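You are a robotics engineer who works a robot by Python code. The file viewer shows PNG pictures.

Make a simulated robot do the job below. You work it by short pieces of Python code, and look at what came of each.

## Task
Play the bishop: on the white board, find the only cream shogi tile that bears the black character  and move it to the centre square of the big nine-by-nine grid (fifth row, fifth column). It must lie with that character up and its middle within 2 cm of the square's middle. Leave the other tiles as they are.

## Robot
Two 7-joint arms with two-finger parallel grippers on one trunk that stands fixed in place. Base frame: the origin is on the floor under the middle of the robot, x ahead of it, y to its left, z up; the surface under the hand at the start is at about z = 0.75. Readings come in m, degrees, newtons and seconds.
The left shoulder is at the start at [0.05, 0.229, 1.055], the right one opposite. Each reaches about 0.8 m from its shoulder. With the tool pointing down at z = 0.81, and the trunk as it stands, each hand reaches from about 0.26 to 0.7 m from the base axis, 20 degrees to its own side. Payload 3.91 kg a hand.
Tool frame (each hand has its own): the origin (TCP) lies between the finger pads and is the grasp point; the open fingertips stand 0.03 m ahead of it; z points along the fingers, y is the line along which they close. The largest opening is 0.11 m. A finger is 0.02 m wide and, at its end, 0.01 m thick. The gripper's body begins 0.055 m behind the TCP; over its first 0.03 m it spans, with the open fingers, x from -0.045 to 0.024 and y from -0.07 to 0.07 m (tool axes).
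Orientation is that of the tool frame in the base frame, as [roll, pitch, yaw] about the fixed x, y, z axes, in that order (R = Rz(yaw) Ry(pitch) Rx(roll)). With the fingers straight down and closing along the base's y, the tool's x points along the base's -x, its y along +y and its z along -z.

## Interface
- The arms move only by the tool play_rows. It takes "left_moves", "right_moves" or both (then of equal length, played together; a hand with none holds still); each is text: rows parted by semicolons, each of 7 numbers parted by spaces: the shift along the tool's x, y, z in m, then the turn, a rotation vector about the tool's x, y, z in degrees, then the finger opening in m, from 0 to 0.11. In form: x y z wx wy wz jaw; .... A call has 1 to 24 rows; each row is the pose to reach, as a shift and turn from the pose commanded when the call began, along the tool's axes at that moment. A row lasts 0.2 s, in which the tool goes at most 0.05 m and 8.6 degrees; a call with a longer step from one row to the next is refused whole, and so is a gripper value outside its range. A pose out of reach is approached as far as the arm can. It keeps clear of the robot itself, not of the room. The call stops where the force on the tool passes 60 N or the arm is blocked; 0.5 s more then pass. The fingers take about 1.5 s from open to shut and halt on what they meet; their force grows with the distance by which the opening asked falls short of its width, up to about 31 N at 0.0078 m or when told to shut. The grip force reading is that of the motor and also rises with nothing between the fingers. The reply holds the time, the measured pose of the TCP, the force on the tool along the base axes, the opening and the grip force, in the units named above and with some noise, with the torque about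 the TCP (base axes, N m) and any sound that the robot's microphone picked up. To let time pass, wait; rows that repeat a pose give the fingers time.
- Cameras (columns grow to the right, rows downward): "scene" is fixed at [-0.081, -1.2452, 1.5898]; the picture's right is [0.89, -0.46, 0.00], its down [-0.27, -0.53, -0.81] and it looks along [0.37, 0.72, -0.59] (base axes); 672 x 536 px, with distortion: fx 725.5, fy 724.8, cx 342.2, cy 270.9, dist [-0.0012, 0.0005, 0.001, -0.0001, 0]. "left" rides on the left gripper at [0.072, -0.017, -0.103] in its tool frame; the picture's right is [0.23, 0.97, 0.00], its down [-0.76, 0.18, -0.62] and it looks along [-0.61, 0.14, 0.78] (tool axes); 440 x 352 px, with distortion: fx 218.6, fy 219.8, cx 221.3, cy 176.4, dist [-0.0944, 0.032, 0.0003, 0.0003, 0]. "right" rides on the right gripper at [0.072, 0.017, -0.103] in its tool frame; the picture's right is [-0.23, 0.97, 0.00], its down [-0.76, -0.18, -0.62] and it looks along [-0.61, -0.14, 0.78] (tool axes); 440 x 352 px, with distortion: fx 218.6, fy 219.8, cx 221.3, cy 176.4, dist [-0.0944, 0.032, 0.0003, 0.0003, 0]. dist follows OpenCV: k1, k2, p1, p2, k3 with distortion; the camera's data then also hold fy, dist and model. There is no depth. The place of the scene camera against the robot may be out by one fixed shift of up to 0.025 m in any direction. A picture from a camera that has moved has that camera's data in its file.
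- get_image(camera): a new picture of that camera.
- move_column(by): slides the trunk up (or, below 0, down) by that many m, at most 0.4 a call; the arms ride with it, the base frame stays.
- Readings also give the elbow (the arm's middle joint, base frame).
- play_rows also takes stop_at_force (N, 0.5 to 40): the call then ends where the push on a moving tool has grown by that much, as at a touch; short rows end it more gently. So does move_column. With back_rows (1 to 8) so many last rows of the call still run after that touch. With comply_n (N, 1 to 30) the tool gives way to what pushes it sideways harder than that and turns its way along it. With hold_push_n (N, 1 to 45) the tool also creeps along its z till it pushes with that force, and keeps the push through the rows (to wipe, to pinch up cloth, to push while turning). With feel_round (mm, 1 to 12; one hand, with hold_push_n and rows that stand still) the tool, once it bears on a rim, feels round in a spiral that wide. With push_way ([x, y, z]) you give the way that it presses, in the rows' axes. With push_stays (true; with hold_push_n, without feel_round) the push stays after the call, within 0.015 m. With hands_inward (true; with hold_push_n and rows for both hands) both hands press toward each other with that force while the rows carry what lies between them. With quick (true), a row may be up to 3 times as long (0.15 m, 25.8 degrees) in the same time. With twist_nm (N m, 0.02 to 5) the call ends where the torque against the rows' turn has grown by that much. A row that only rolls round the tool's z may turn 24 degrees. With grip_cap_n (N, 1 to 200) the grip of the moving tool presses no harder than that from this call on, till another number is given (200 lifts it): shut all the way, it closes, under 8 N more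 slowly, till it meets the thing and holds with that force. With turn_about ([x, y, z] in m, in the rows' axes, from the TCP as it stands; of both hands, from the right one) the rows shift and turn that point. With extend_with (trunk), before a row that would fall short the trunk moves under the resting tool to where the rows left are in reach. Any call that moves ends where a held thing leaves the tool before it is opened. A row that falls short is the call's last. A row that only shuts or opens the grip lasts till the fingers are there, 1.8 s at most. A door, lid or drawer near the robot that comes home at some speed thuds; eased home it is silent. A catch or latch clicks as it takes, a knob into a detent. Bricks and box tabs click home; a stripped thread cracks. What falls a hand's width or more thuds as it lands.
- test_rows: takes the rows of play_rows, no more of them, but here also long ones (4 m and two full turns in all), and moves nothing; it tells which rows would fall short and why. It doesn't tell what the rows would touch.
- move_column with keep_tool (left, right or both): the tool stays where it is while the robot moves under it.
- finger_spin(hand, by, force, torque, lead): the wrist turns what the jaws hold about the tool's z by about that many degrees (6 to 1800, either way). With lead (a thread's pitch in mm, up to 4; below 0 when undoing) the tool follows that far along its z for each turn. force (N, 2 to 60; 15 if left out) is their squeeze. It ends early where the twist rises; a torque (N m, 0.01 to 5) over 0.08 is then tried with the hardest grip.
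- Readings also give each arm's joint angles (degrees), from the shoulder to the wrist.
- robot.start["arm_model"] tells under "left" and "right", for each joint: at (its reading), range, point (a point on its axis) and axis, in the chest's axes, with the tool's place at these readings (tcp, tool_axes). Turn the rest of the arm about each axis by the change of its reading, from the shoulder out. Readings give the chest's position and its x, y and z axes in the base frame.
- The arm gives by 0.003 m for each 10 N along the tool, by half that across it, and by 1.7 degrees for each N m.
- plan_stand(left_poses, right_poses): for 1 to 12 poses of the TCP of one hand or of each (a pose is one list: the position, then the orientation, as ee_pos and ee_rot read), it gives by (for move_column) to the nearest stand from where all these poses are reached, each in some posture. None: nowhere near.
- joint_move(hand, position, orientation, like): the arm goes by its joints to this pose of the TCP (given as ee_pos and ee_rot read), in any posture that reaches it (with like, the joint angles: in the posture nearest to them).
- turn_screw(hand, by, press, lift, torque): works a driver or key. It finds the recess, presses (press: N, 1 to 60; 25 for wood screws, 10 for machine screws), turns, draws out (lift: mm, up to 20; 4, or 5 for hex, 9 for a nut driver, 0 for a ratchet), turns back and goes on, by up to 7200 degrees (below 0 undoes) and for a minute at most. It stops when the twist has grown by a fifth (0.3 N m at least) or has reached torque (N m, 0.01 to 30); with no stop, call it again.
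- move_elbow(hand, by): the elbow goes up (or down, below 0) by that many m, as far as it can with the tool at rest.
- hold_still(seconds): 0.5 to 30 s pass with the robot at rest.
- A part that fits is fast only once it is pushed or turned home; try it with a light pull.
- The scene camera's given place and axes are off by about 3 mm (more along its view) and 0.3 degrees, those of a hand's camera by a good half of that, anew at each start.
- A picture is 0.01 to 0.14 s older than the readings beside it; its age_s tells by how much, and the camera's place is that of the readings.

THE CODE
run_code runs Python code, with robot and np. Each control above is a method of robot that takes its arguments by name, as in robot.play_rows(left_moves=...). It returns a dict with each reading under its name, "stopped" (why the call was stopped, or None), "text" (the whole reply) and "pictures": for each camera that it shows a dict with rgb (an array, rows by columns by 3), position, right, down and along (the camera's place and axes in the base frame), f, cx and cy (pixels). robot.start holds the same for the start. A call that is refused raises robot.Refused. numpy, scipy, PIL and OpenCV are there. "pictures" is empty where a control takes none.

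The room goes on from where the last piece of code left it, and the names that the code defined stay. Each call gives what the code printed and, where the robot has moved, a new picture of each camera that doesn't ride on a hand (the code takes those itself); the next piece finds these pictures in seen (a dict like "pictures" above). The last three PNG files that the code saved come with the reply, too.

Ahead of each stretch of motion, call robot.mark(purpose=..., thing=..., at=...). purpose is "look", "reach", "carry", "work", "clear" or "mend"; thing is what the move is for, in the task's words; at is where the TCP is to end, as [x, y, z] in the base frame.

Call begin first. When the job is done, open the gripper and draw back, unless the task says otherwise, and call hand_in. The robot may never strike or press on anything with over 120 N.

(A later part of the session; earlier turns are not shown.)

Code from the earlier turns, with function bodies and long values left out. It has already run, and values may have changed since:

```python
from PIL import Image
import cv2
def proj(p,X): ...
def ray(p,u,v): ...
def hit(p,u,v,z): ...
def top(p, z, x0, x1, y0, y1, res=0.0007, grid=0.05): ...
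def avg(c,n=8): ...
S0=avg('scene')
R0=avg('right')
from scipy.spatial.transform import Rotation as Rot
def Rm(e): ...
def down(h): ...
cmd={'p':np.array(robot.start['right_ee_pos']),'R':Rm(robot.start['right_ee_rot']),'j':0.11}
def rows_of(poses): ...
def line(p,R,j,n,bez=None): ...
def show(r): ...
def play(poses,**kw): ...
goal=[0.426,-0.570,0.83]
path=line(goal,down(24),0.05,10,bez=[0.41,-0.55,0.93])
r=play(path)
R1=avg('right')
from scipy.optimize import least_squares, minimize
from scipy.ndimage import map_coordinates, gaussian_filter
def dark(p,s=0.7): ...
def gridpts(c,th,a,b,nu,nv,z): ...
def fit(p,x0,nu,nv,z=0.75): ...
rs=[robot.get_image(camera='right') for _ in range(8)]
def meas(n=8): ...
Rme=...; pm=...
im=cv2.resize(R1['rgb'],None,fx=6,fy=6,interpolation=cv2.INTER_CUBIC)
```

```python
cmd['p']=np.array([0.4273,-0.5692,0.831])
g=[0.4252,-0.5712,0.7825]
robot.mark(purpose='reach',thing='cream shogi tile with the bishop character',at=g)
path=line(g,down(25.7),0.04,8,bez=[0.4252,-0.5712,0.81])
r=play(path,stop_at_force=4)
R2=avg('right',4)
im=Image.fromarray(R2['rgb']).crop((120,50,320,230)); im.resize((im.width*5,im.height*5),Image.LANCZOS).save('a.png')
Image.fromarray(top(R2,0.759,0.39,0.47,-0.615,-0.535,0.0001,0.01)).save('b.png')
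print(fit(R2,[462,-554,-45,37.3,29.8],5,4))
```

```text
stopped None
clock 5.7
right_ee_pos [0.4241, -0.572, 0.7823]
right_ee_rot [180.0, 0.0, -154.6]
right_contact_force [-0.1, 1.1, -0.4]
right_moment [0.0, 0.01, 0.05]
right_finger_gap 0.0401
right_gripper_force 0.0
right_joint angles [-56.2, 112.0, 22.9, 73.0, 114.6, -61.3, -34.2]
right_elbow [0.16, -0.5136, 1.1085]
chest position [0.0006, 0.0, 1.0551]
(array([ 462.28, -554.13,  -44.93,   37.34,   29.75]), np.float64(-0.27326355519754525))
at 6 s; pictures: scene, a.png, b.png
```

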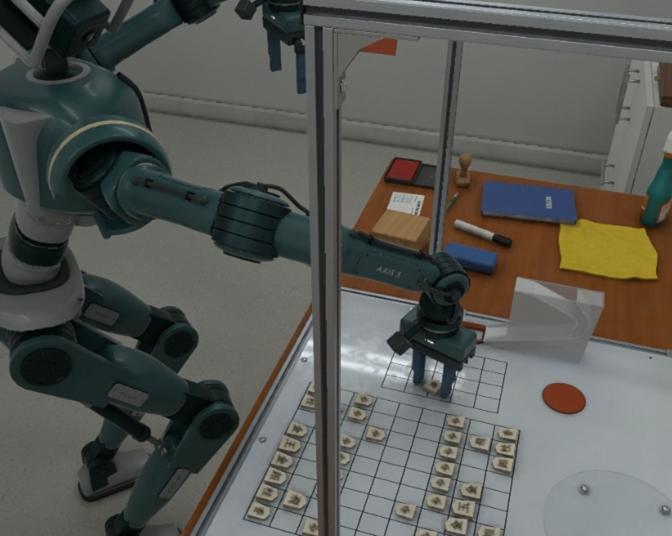

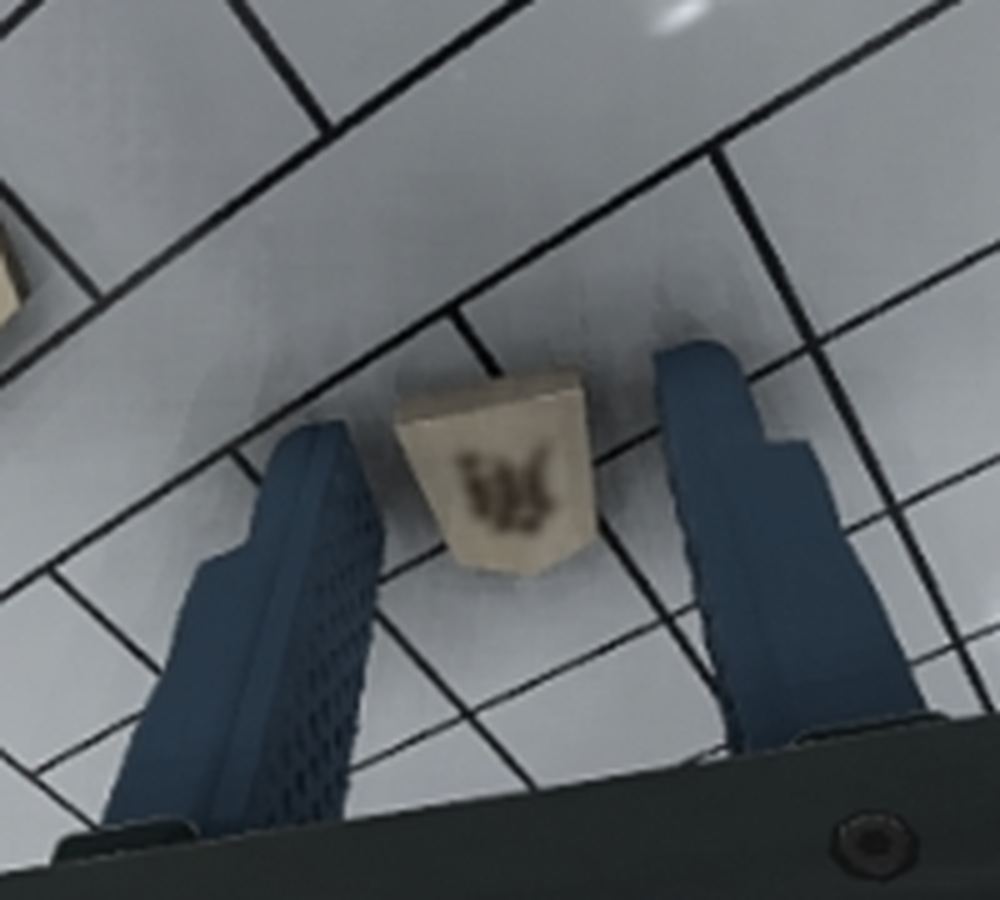

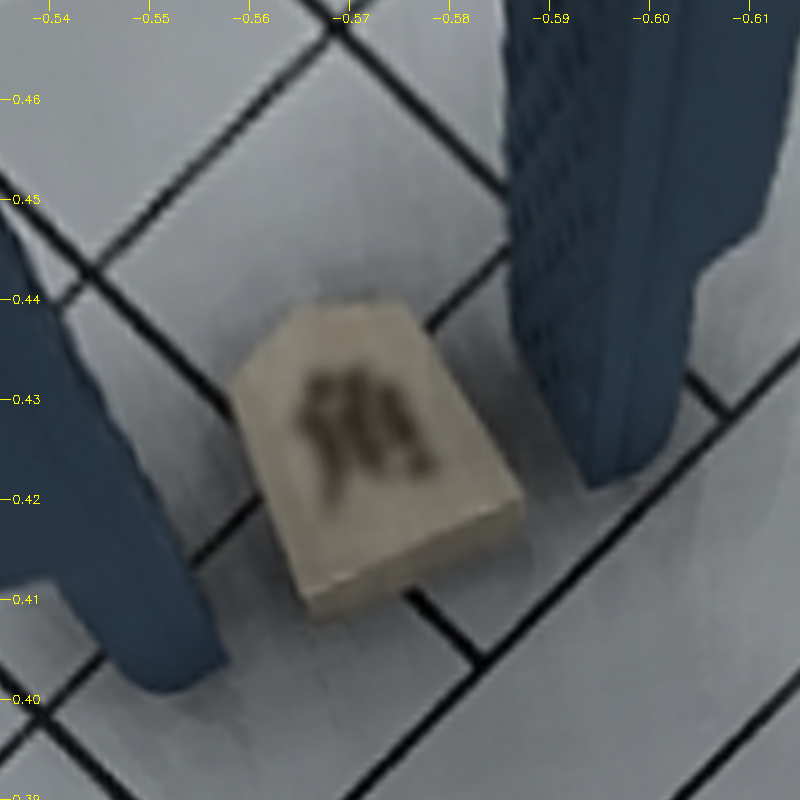

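```python
g2=np.array([0.4256,-0.5710,0.7818])
robot.mark(purpose='reach',thing='cream shogi tile with the bishop character',at=g2.tolist())
r=play([(g2,down(25.7),0.034),(g2,down(25.7),0.0)],grip_cap_n=12)
R3=avg('right',4)
im=Image.fromarray(R3['rgb']).crop((120,50,320,230)); im.resize((im.width*5,im.height*5),Image.LANCZOS).save('a.png')
Image.fromarray(top(R3,0.758,0.39,0.47,-0.615,-0.535,0.0001,0.01)).save('b.png')
```

```text
stopped None
clock 6.9
right_ee_pos [0.4266, -0.572, 0.7819]
right_ee_rot [180.0, 0.0, -154.6]
right_contact_force [0.4, -0.2, -0.2]
right_moment [-0.01, 0.01, 0.0]
right_finger_gap 0.0237
right_gripper_force 10.4
right_joint angles [-56.6, 112.3, 23.0, 72.8, 114.8, -61.2, -34.1]
right_elbow [0.1643, -0.5116, 1.106]
chest position [0.0006, 0.0, 1.0551]
at 7 s; pictures: scene, a.png, b.png
```

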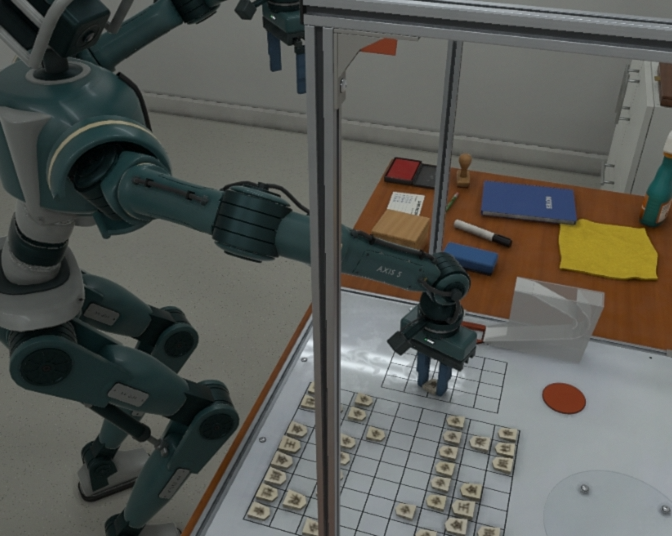

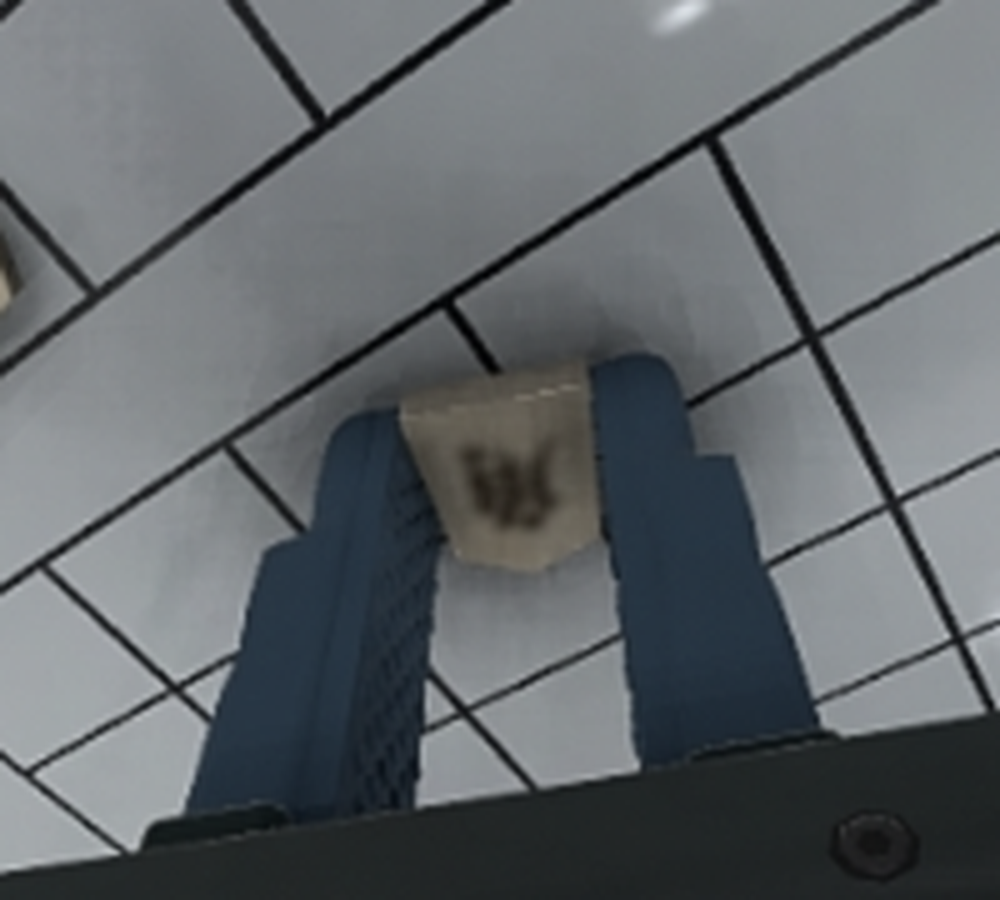

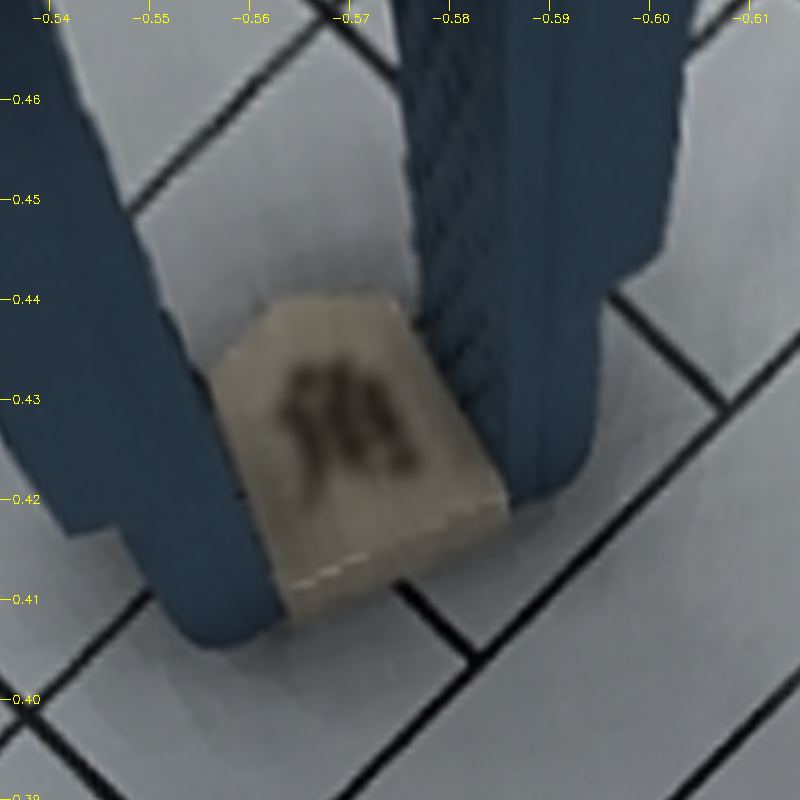

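```python
T=np.array([0.2774,-0.6816,0.797])
P0=cmd['p'].copy(); P1=P0+[0,0,0.075]; P2=T+[0,0,0.055]
n=18; path=[]
for i in range(1,n+1):
    t=i/n; s=t*t*(3-2*t)
    q=(1-s)**3*P0+3*s*(1-s)**2*P1+3*s*s*(1-s)*P2+s**3*T
    a=np.clip((t-0.1)/0.85,0,1); a=a*a*(3-2*a)
    path.append((q,down(25.7+(-45.3-25.7)*a),0.0))
print(np.round([p[0] for p in path],3))
t=robot.test_rows(right_moves=rows_of(path)); print(t['text'])
if 'every row' in t['text']:
    robot.mark(purpose='carry',thing='bishop tile to the centre square of the big grid',at=[0.2774,-0.6816,0.782])
    r=play(path)
    R4=avg('right',4)
    im=Image.fromarray(R4['rgb']); im.resize((im.width*3,im.height*3),Image.LANCZOS).save('a.png')
    Image.fromarray(top(R4,0.75,0.15,0.42,-0.82,-0.55,0.0003)).save('b.png')
    print(fit(R4,[280,-683,-45,37.3,29.8],9,9))
```

```text
[[ 0.426 -0.571  0.784]
 [ 0.425 -0.571  0.789]
 [ 0.423 -0.573  0.797]
 [ 0.419 -0.576  0.806]
 [ 0.412 -0.581  0.816]
 [ 0.401 -0.589  0.825]
 [ 0.387 -0.6    0.832]
 [ 0.37  -0.613  0.836]
 [ 0.352 -0.626  0.838]
 [ 0.333 -0.64   0.837]
 [ 0.316 -0.653  0.834]
 [ 0.302 -0.663  0.829]
 [ 0.291 -0.671  0.823]
 [ 0.284 -0.677  0.815]
 [ 0.28  -0.68   0.808]
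 [ 0.278 -0.681  0.802]
 [ 0.277 -0.682  0.798]
 [ 0.277 -0.682  0.797]]
every row is in reach
stopped None
clock 10.8
right_ee_pos [0.2762, -0.6817, 0.7968]
right_ee_rot [179.7, 0.2, 134.6]
right_contact_force [0.3, -1.3, -0.1]
right_moment [-0.02, -0.01, -0.01]
right_finger_gap 0.0237
right_gripper_force 10.4
right_joint angles [-20.7, 67.0, 39.2, 74.2, 64.7, -99.0, 15.8]
right_elbow [0.0257, -0.5178, 0.9518]
chest position [0.0006, 0.0, 1.0551]
(array([ 280.67, -681.83,  -44.95,   37.58,   30.14]), np.float64(-0.1885898236036391))
at 11 s; pictures: scene, a.png, b.png
```

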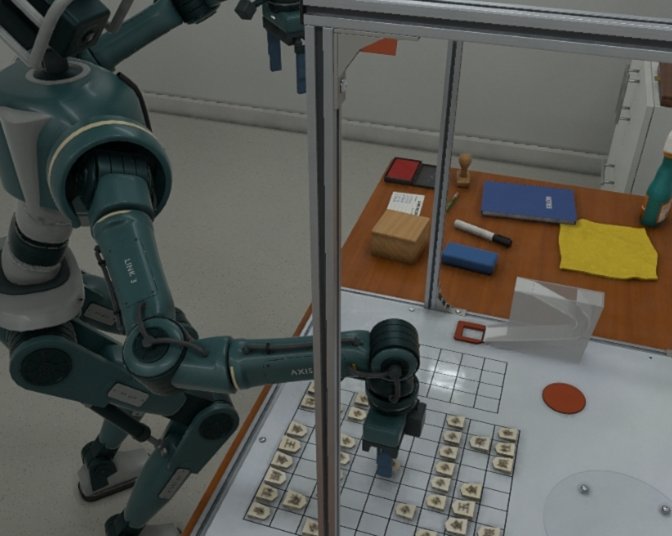

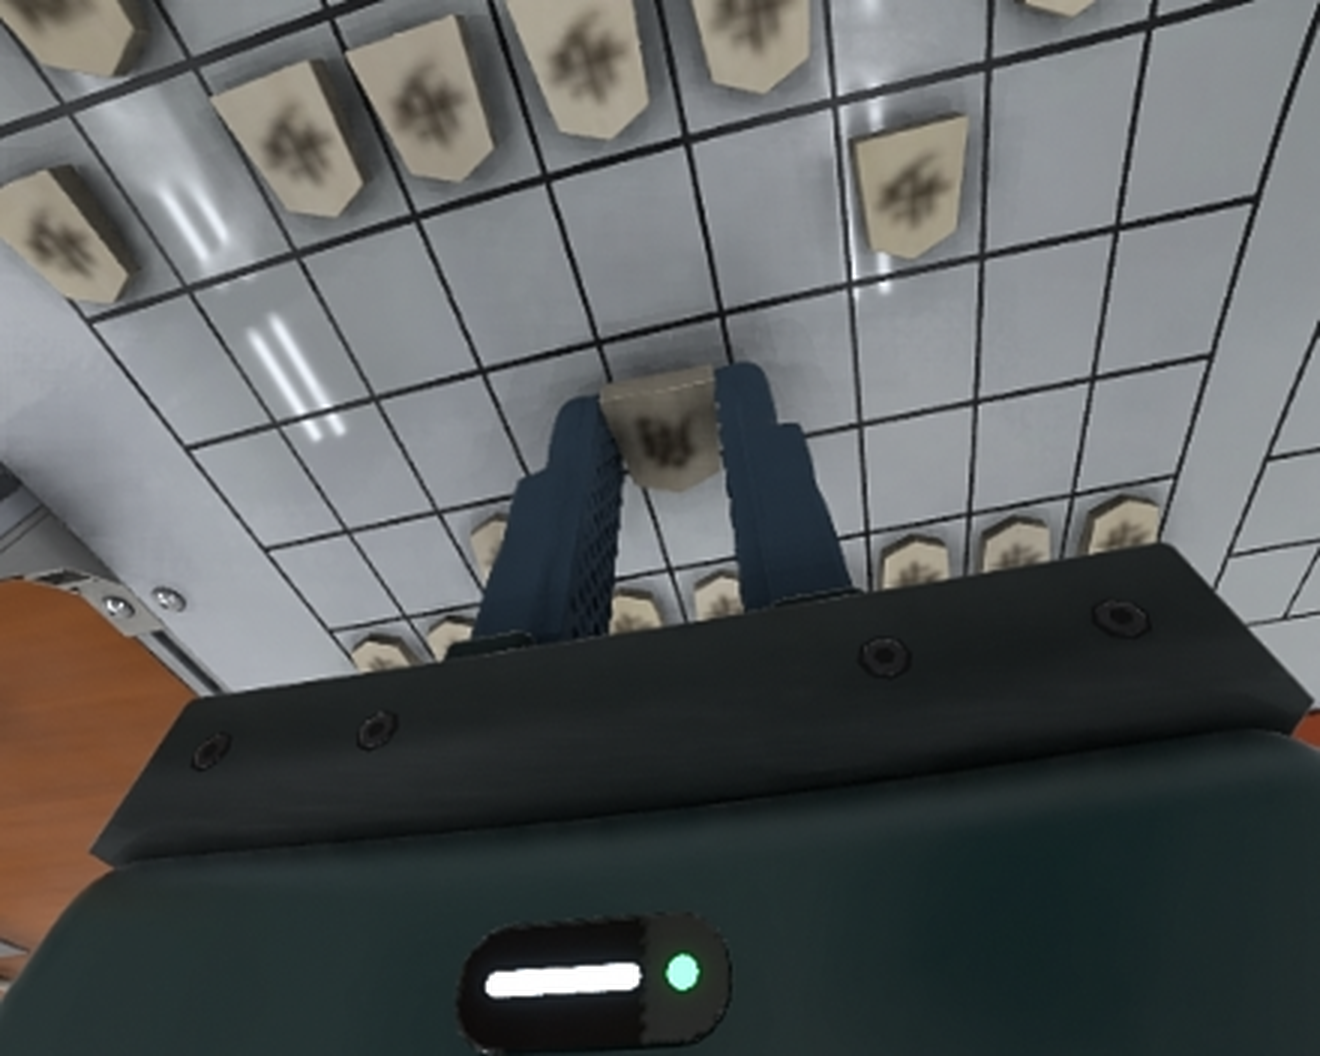

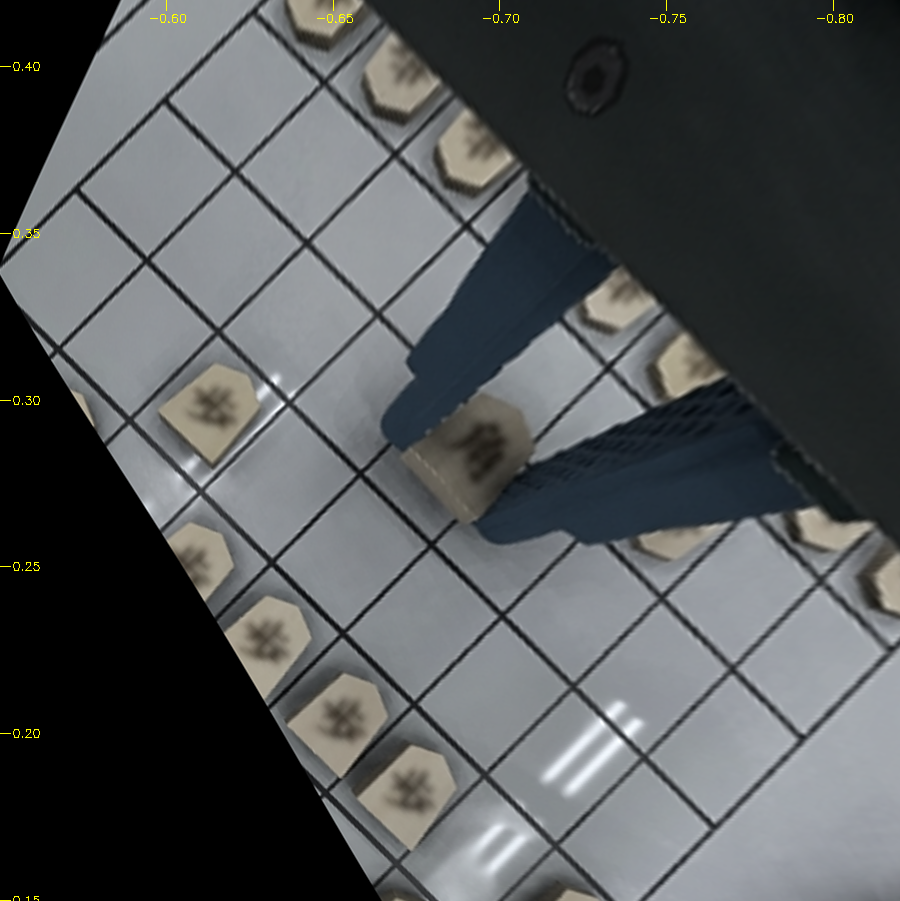

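```python
c=[hit(R4,u/3-0.33,v/3-0.33,0.773) for u,v in [(600,402),(714,380),(678,491)]]
mid=((c[0]+c[1])/2+c[2])/2; print(mid)
d=np.clip(np.array([0.2807,-0.6819])-mid[:2],-0.003,0.003); print(d)
T2=np.array([T[0]+d[0],T[1]+d[1],0.7808])
robot.mark(purpose='carry',thing='bishop tile to the centre square of the big grid',at=T2.tolist())
r=play(line(T2,down(-45.2),0.0,6,bez=[T2[0],T2[1],0.786]),stop_at_force=3)
R5=avg('right',4)
Image.fromarray(top(R5,0.754,0.22,0.34,-0.745,-0.625,0.00015,0.02)).save('b.png')
```

```text
[ 0.27835074 -0.68282613  0.773     ]
[0.00234926 0.00092613]
stopped None
clock 12.3
right_ee_pos [0.2796, -0.6812, 0.7814]
right_ee_rot [179.8, 0.2, 134.6]
right_contact_force [-0.7, -0.1, 0.7]
right_moment [0.0, -0.02, 0.0]
right_finger_gap 0.0237
right_gripper_force 9.6
right_joint angles [-19.5, 66.5, 36.1, 73.1, 64.6, -96.7, 15.7]
right_elbow [0.0289, -0.5174, 0.9428]
chest position [0.0006, 0.0, 1.0551]
at 12 s; pictures: scene, b.png
```

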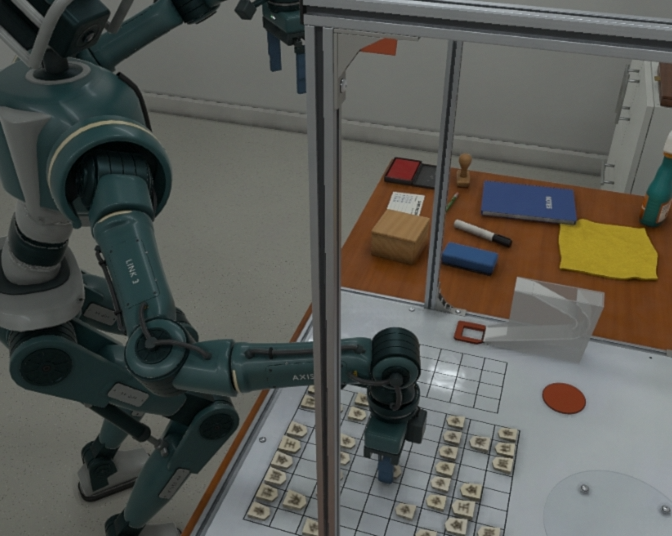

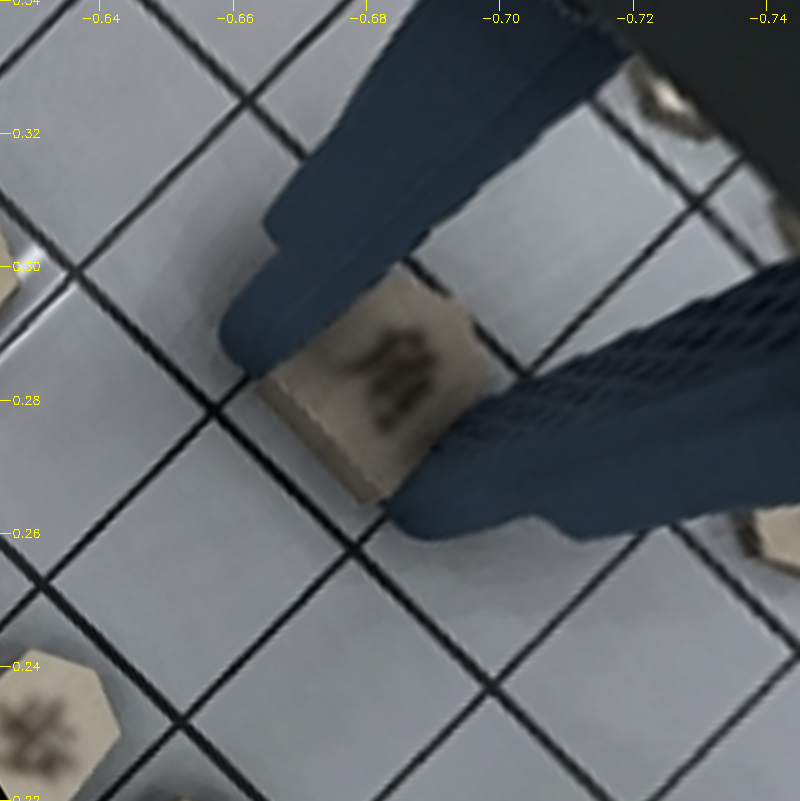

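```python
p=cmd['p'].copy(); R=cmd['R']
end=np.array([0.275,-0.62,0.92])
robot.mark(purpose='clear',thing='bishop tile on the centre square',at=end.tolist())
path=[(p,R,0.042)]
n=9
for i in range(1,n+1):
    t=i/n; s=t*t*(3-2*t)
    q=(1-s)**3*p+3*s*(1-s)**2*(p+[0,0,0.06])+3*s*s*(1-s)*(p+[0,0.01,0.11])+s**3*end
    path.append((q,R,0.042+(0.08-0.042)*max(0,(i-2)/(n-2))))
t=robot.test_rows(right_moves=rows_of(path)); print(t['text'])
r=play(path); print(r['text'])
R6=avg('right',4); S6=avg('scene',6)
Image.fromarray(top(R6,0.752,0.10,0.50,-0.90,-0.48,0.0004)).save('a.png')
Image.fromarray(np.hstack([top(S0,0.752,0.05,0.52,-0.92,-0.45,0.0006),top(S6,0.752,0.05,0.52,-0.92,-0.45,0.0006)])).save('b.png')
Image.fromarray(top(R6,0.758,0.24,0.32,-0.722,-0.642,0.00012,0.01)).save('c.png')
print(fit(R6,[280,-683,-45,37.3,29.8],9,9))
```

```text
every row is in reach
stopped None
clock 15.0
right_ee_pos [0.2745, -0.6199, 0.9196]
right_ee_rot [179.9, 0.3, 134.5]
right_contact_force [0.2, 0.3, 0.3]
right_moment [0.02, 0.01, 0.0]
right_finger_gap 0.0805
right_gripper_force 0.1
right_joint angles [-39.6, 73.2, 64.4, 91.8, 76.7, -113.1, 31.0]
right_elbow [0.0108, -0.5322, 0.9972]
chest position [-0.0001, 0.0006, 1.0572]
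clock: 15.0
left_ee_pos: [0.4103, -0.0733, 1.1258]
left_ee_rot: [180.0, 0.0, -179.9]
left_contact_force: [-0.7, -1.0, -0.2]
left_moment: [-0.02, 0.04, 0.0]
left_finger_gap: 0.1099
left_gripper_force: 0.0
left_joint angles: [114.5, -4.2, -72.4, 64.9, -72.9, 113.4, -103.5]
left_elbow: [0.3283, 0.1877, 1.1888]
right_ee_pos: [0.2745, -0.6199, 0.9196]
right_ee_rot: [179.9, 0.3, 134.5]
right_contact_force: [0.2, 0.3, 0.3]
right_moment: [0.02, 0.01, 0.0]
right_finger_gap: 0.0805
right_gripper_force: 0.1
right_joint angles: [-39.6, 73.2, 64.4, 91.8, 76.7, -113.1, 31.0]
right_elbow: [0.0108, -0.5322, 0.9972]
right joints allow a turn about the tool's z of: [140.0, -200.0]
trunk travel left (down, up): [-0.275, 0.228]
chest position: [-0.0001, 0.0006, 1.0572]
chest axes: [[1.0, 0.0, 0.0], [0.0, 1.0, 0.0001], [0.0, -0.0001, 1.0]]
(array([ 281.26, -681.9 ,  -44.94,   37.51,   30.08]), np.float64(-0.26170087347610776))
at 15 s; pictures: scene, a.png, b.png, c.png
```

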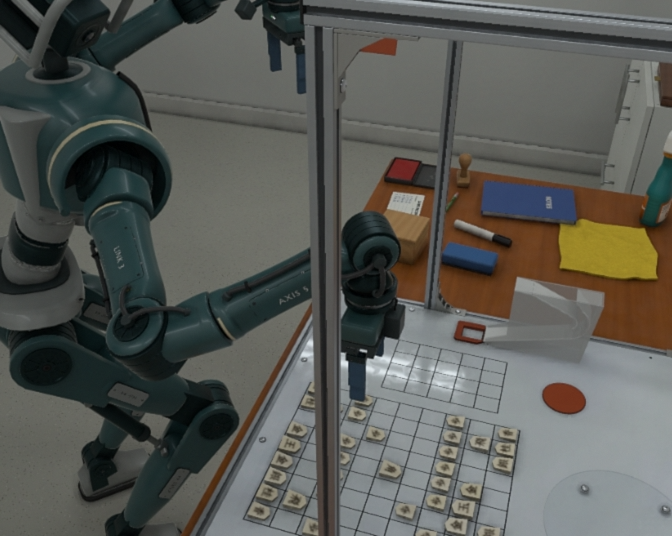

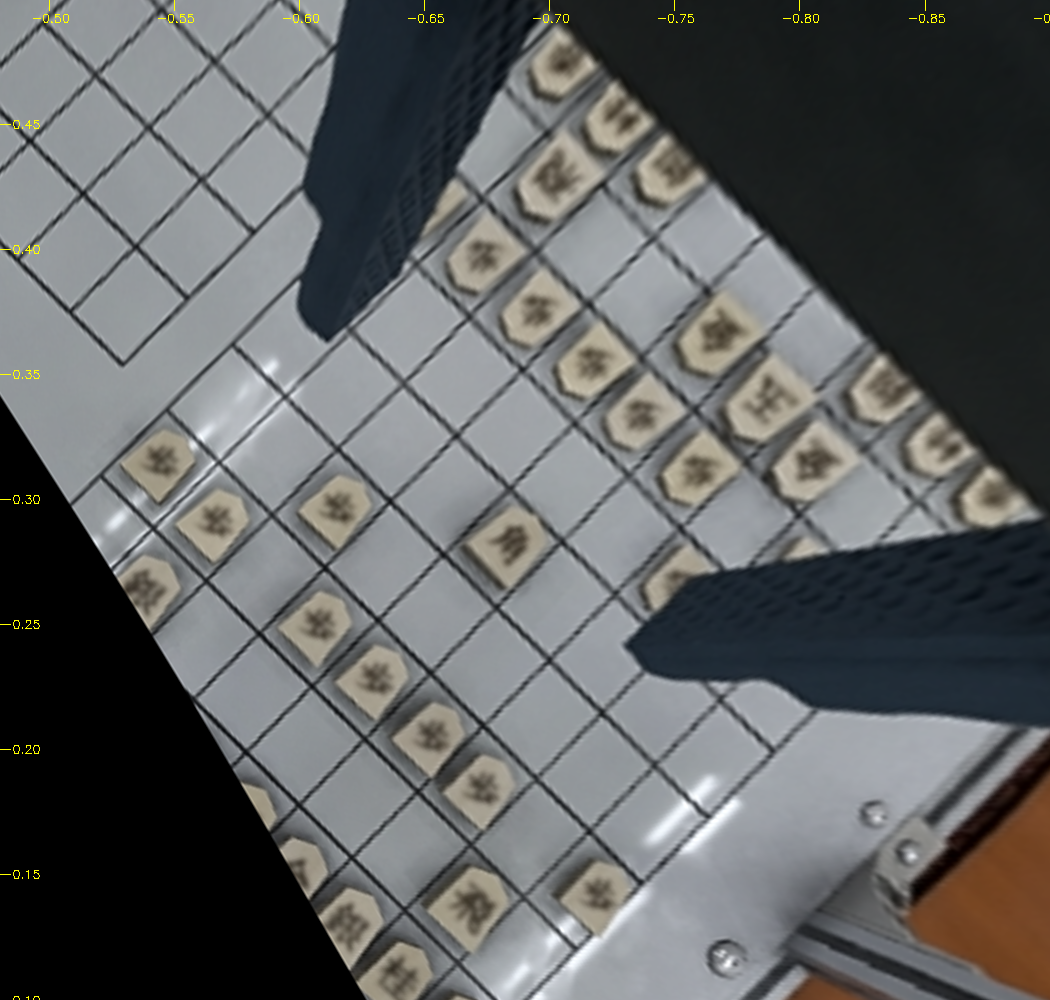

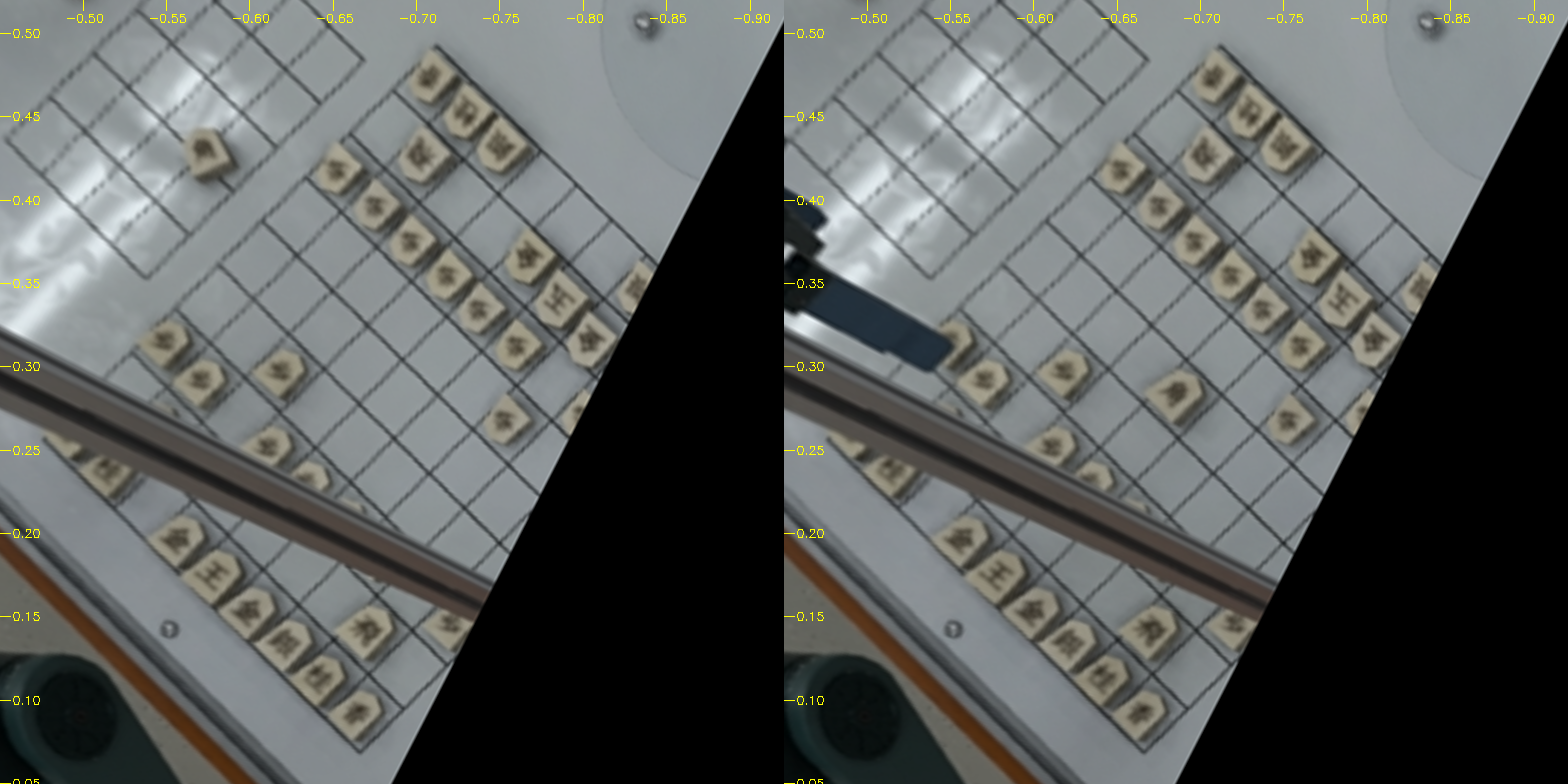

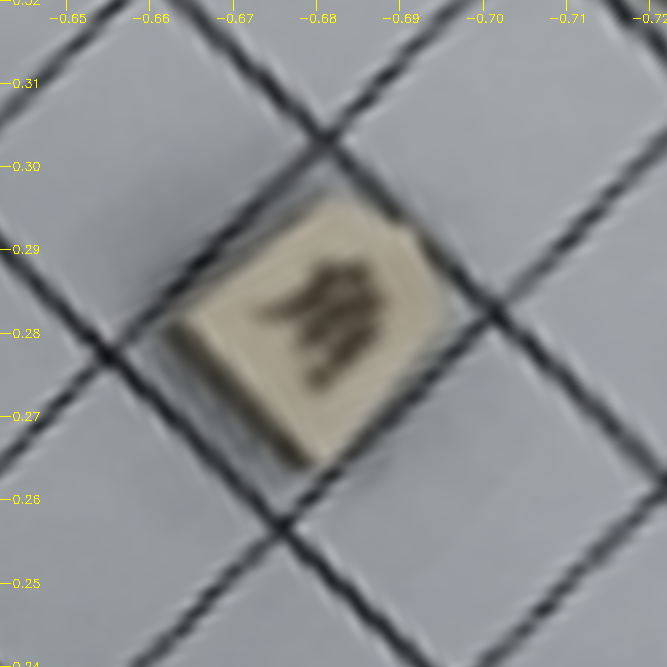

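Request:
hand_in()

```text
Handed in.
```

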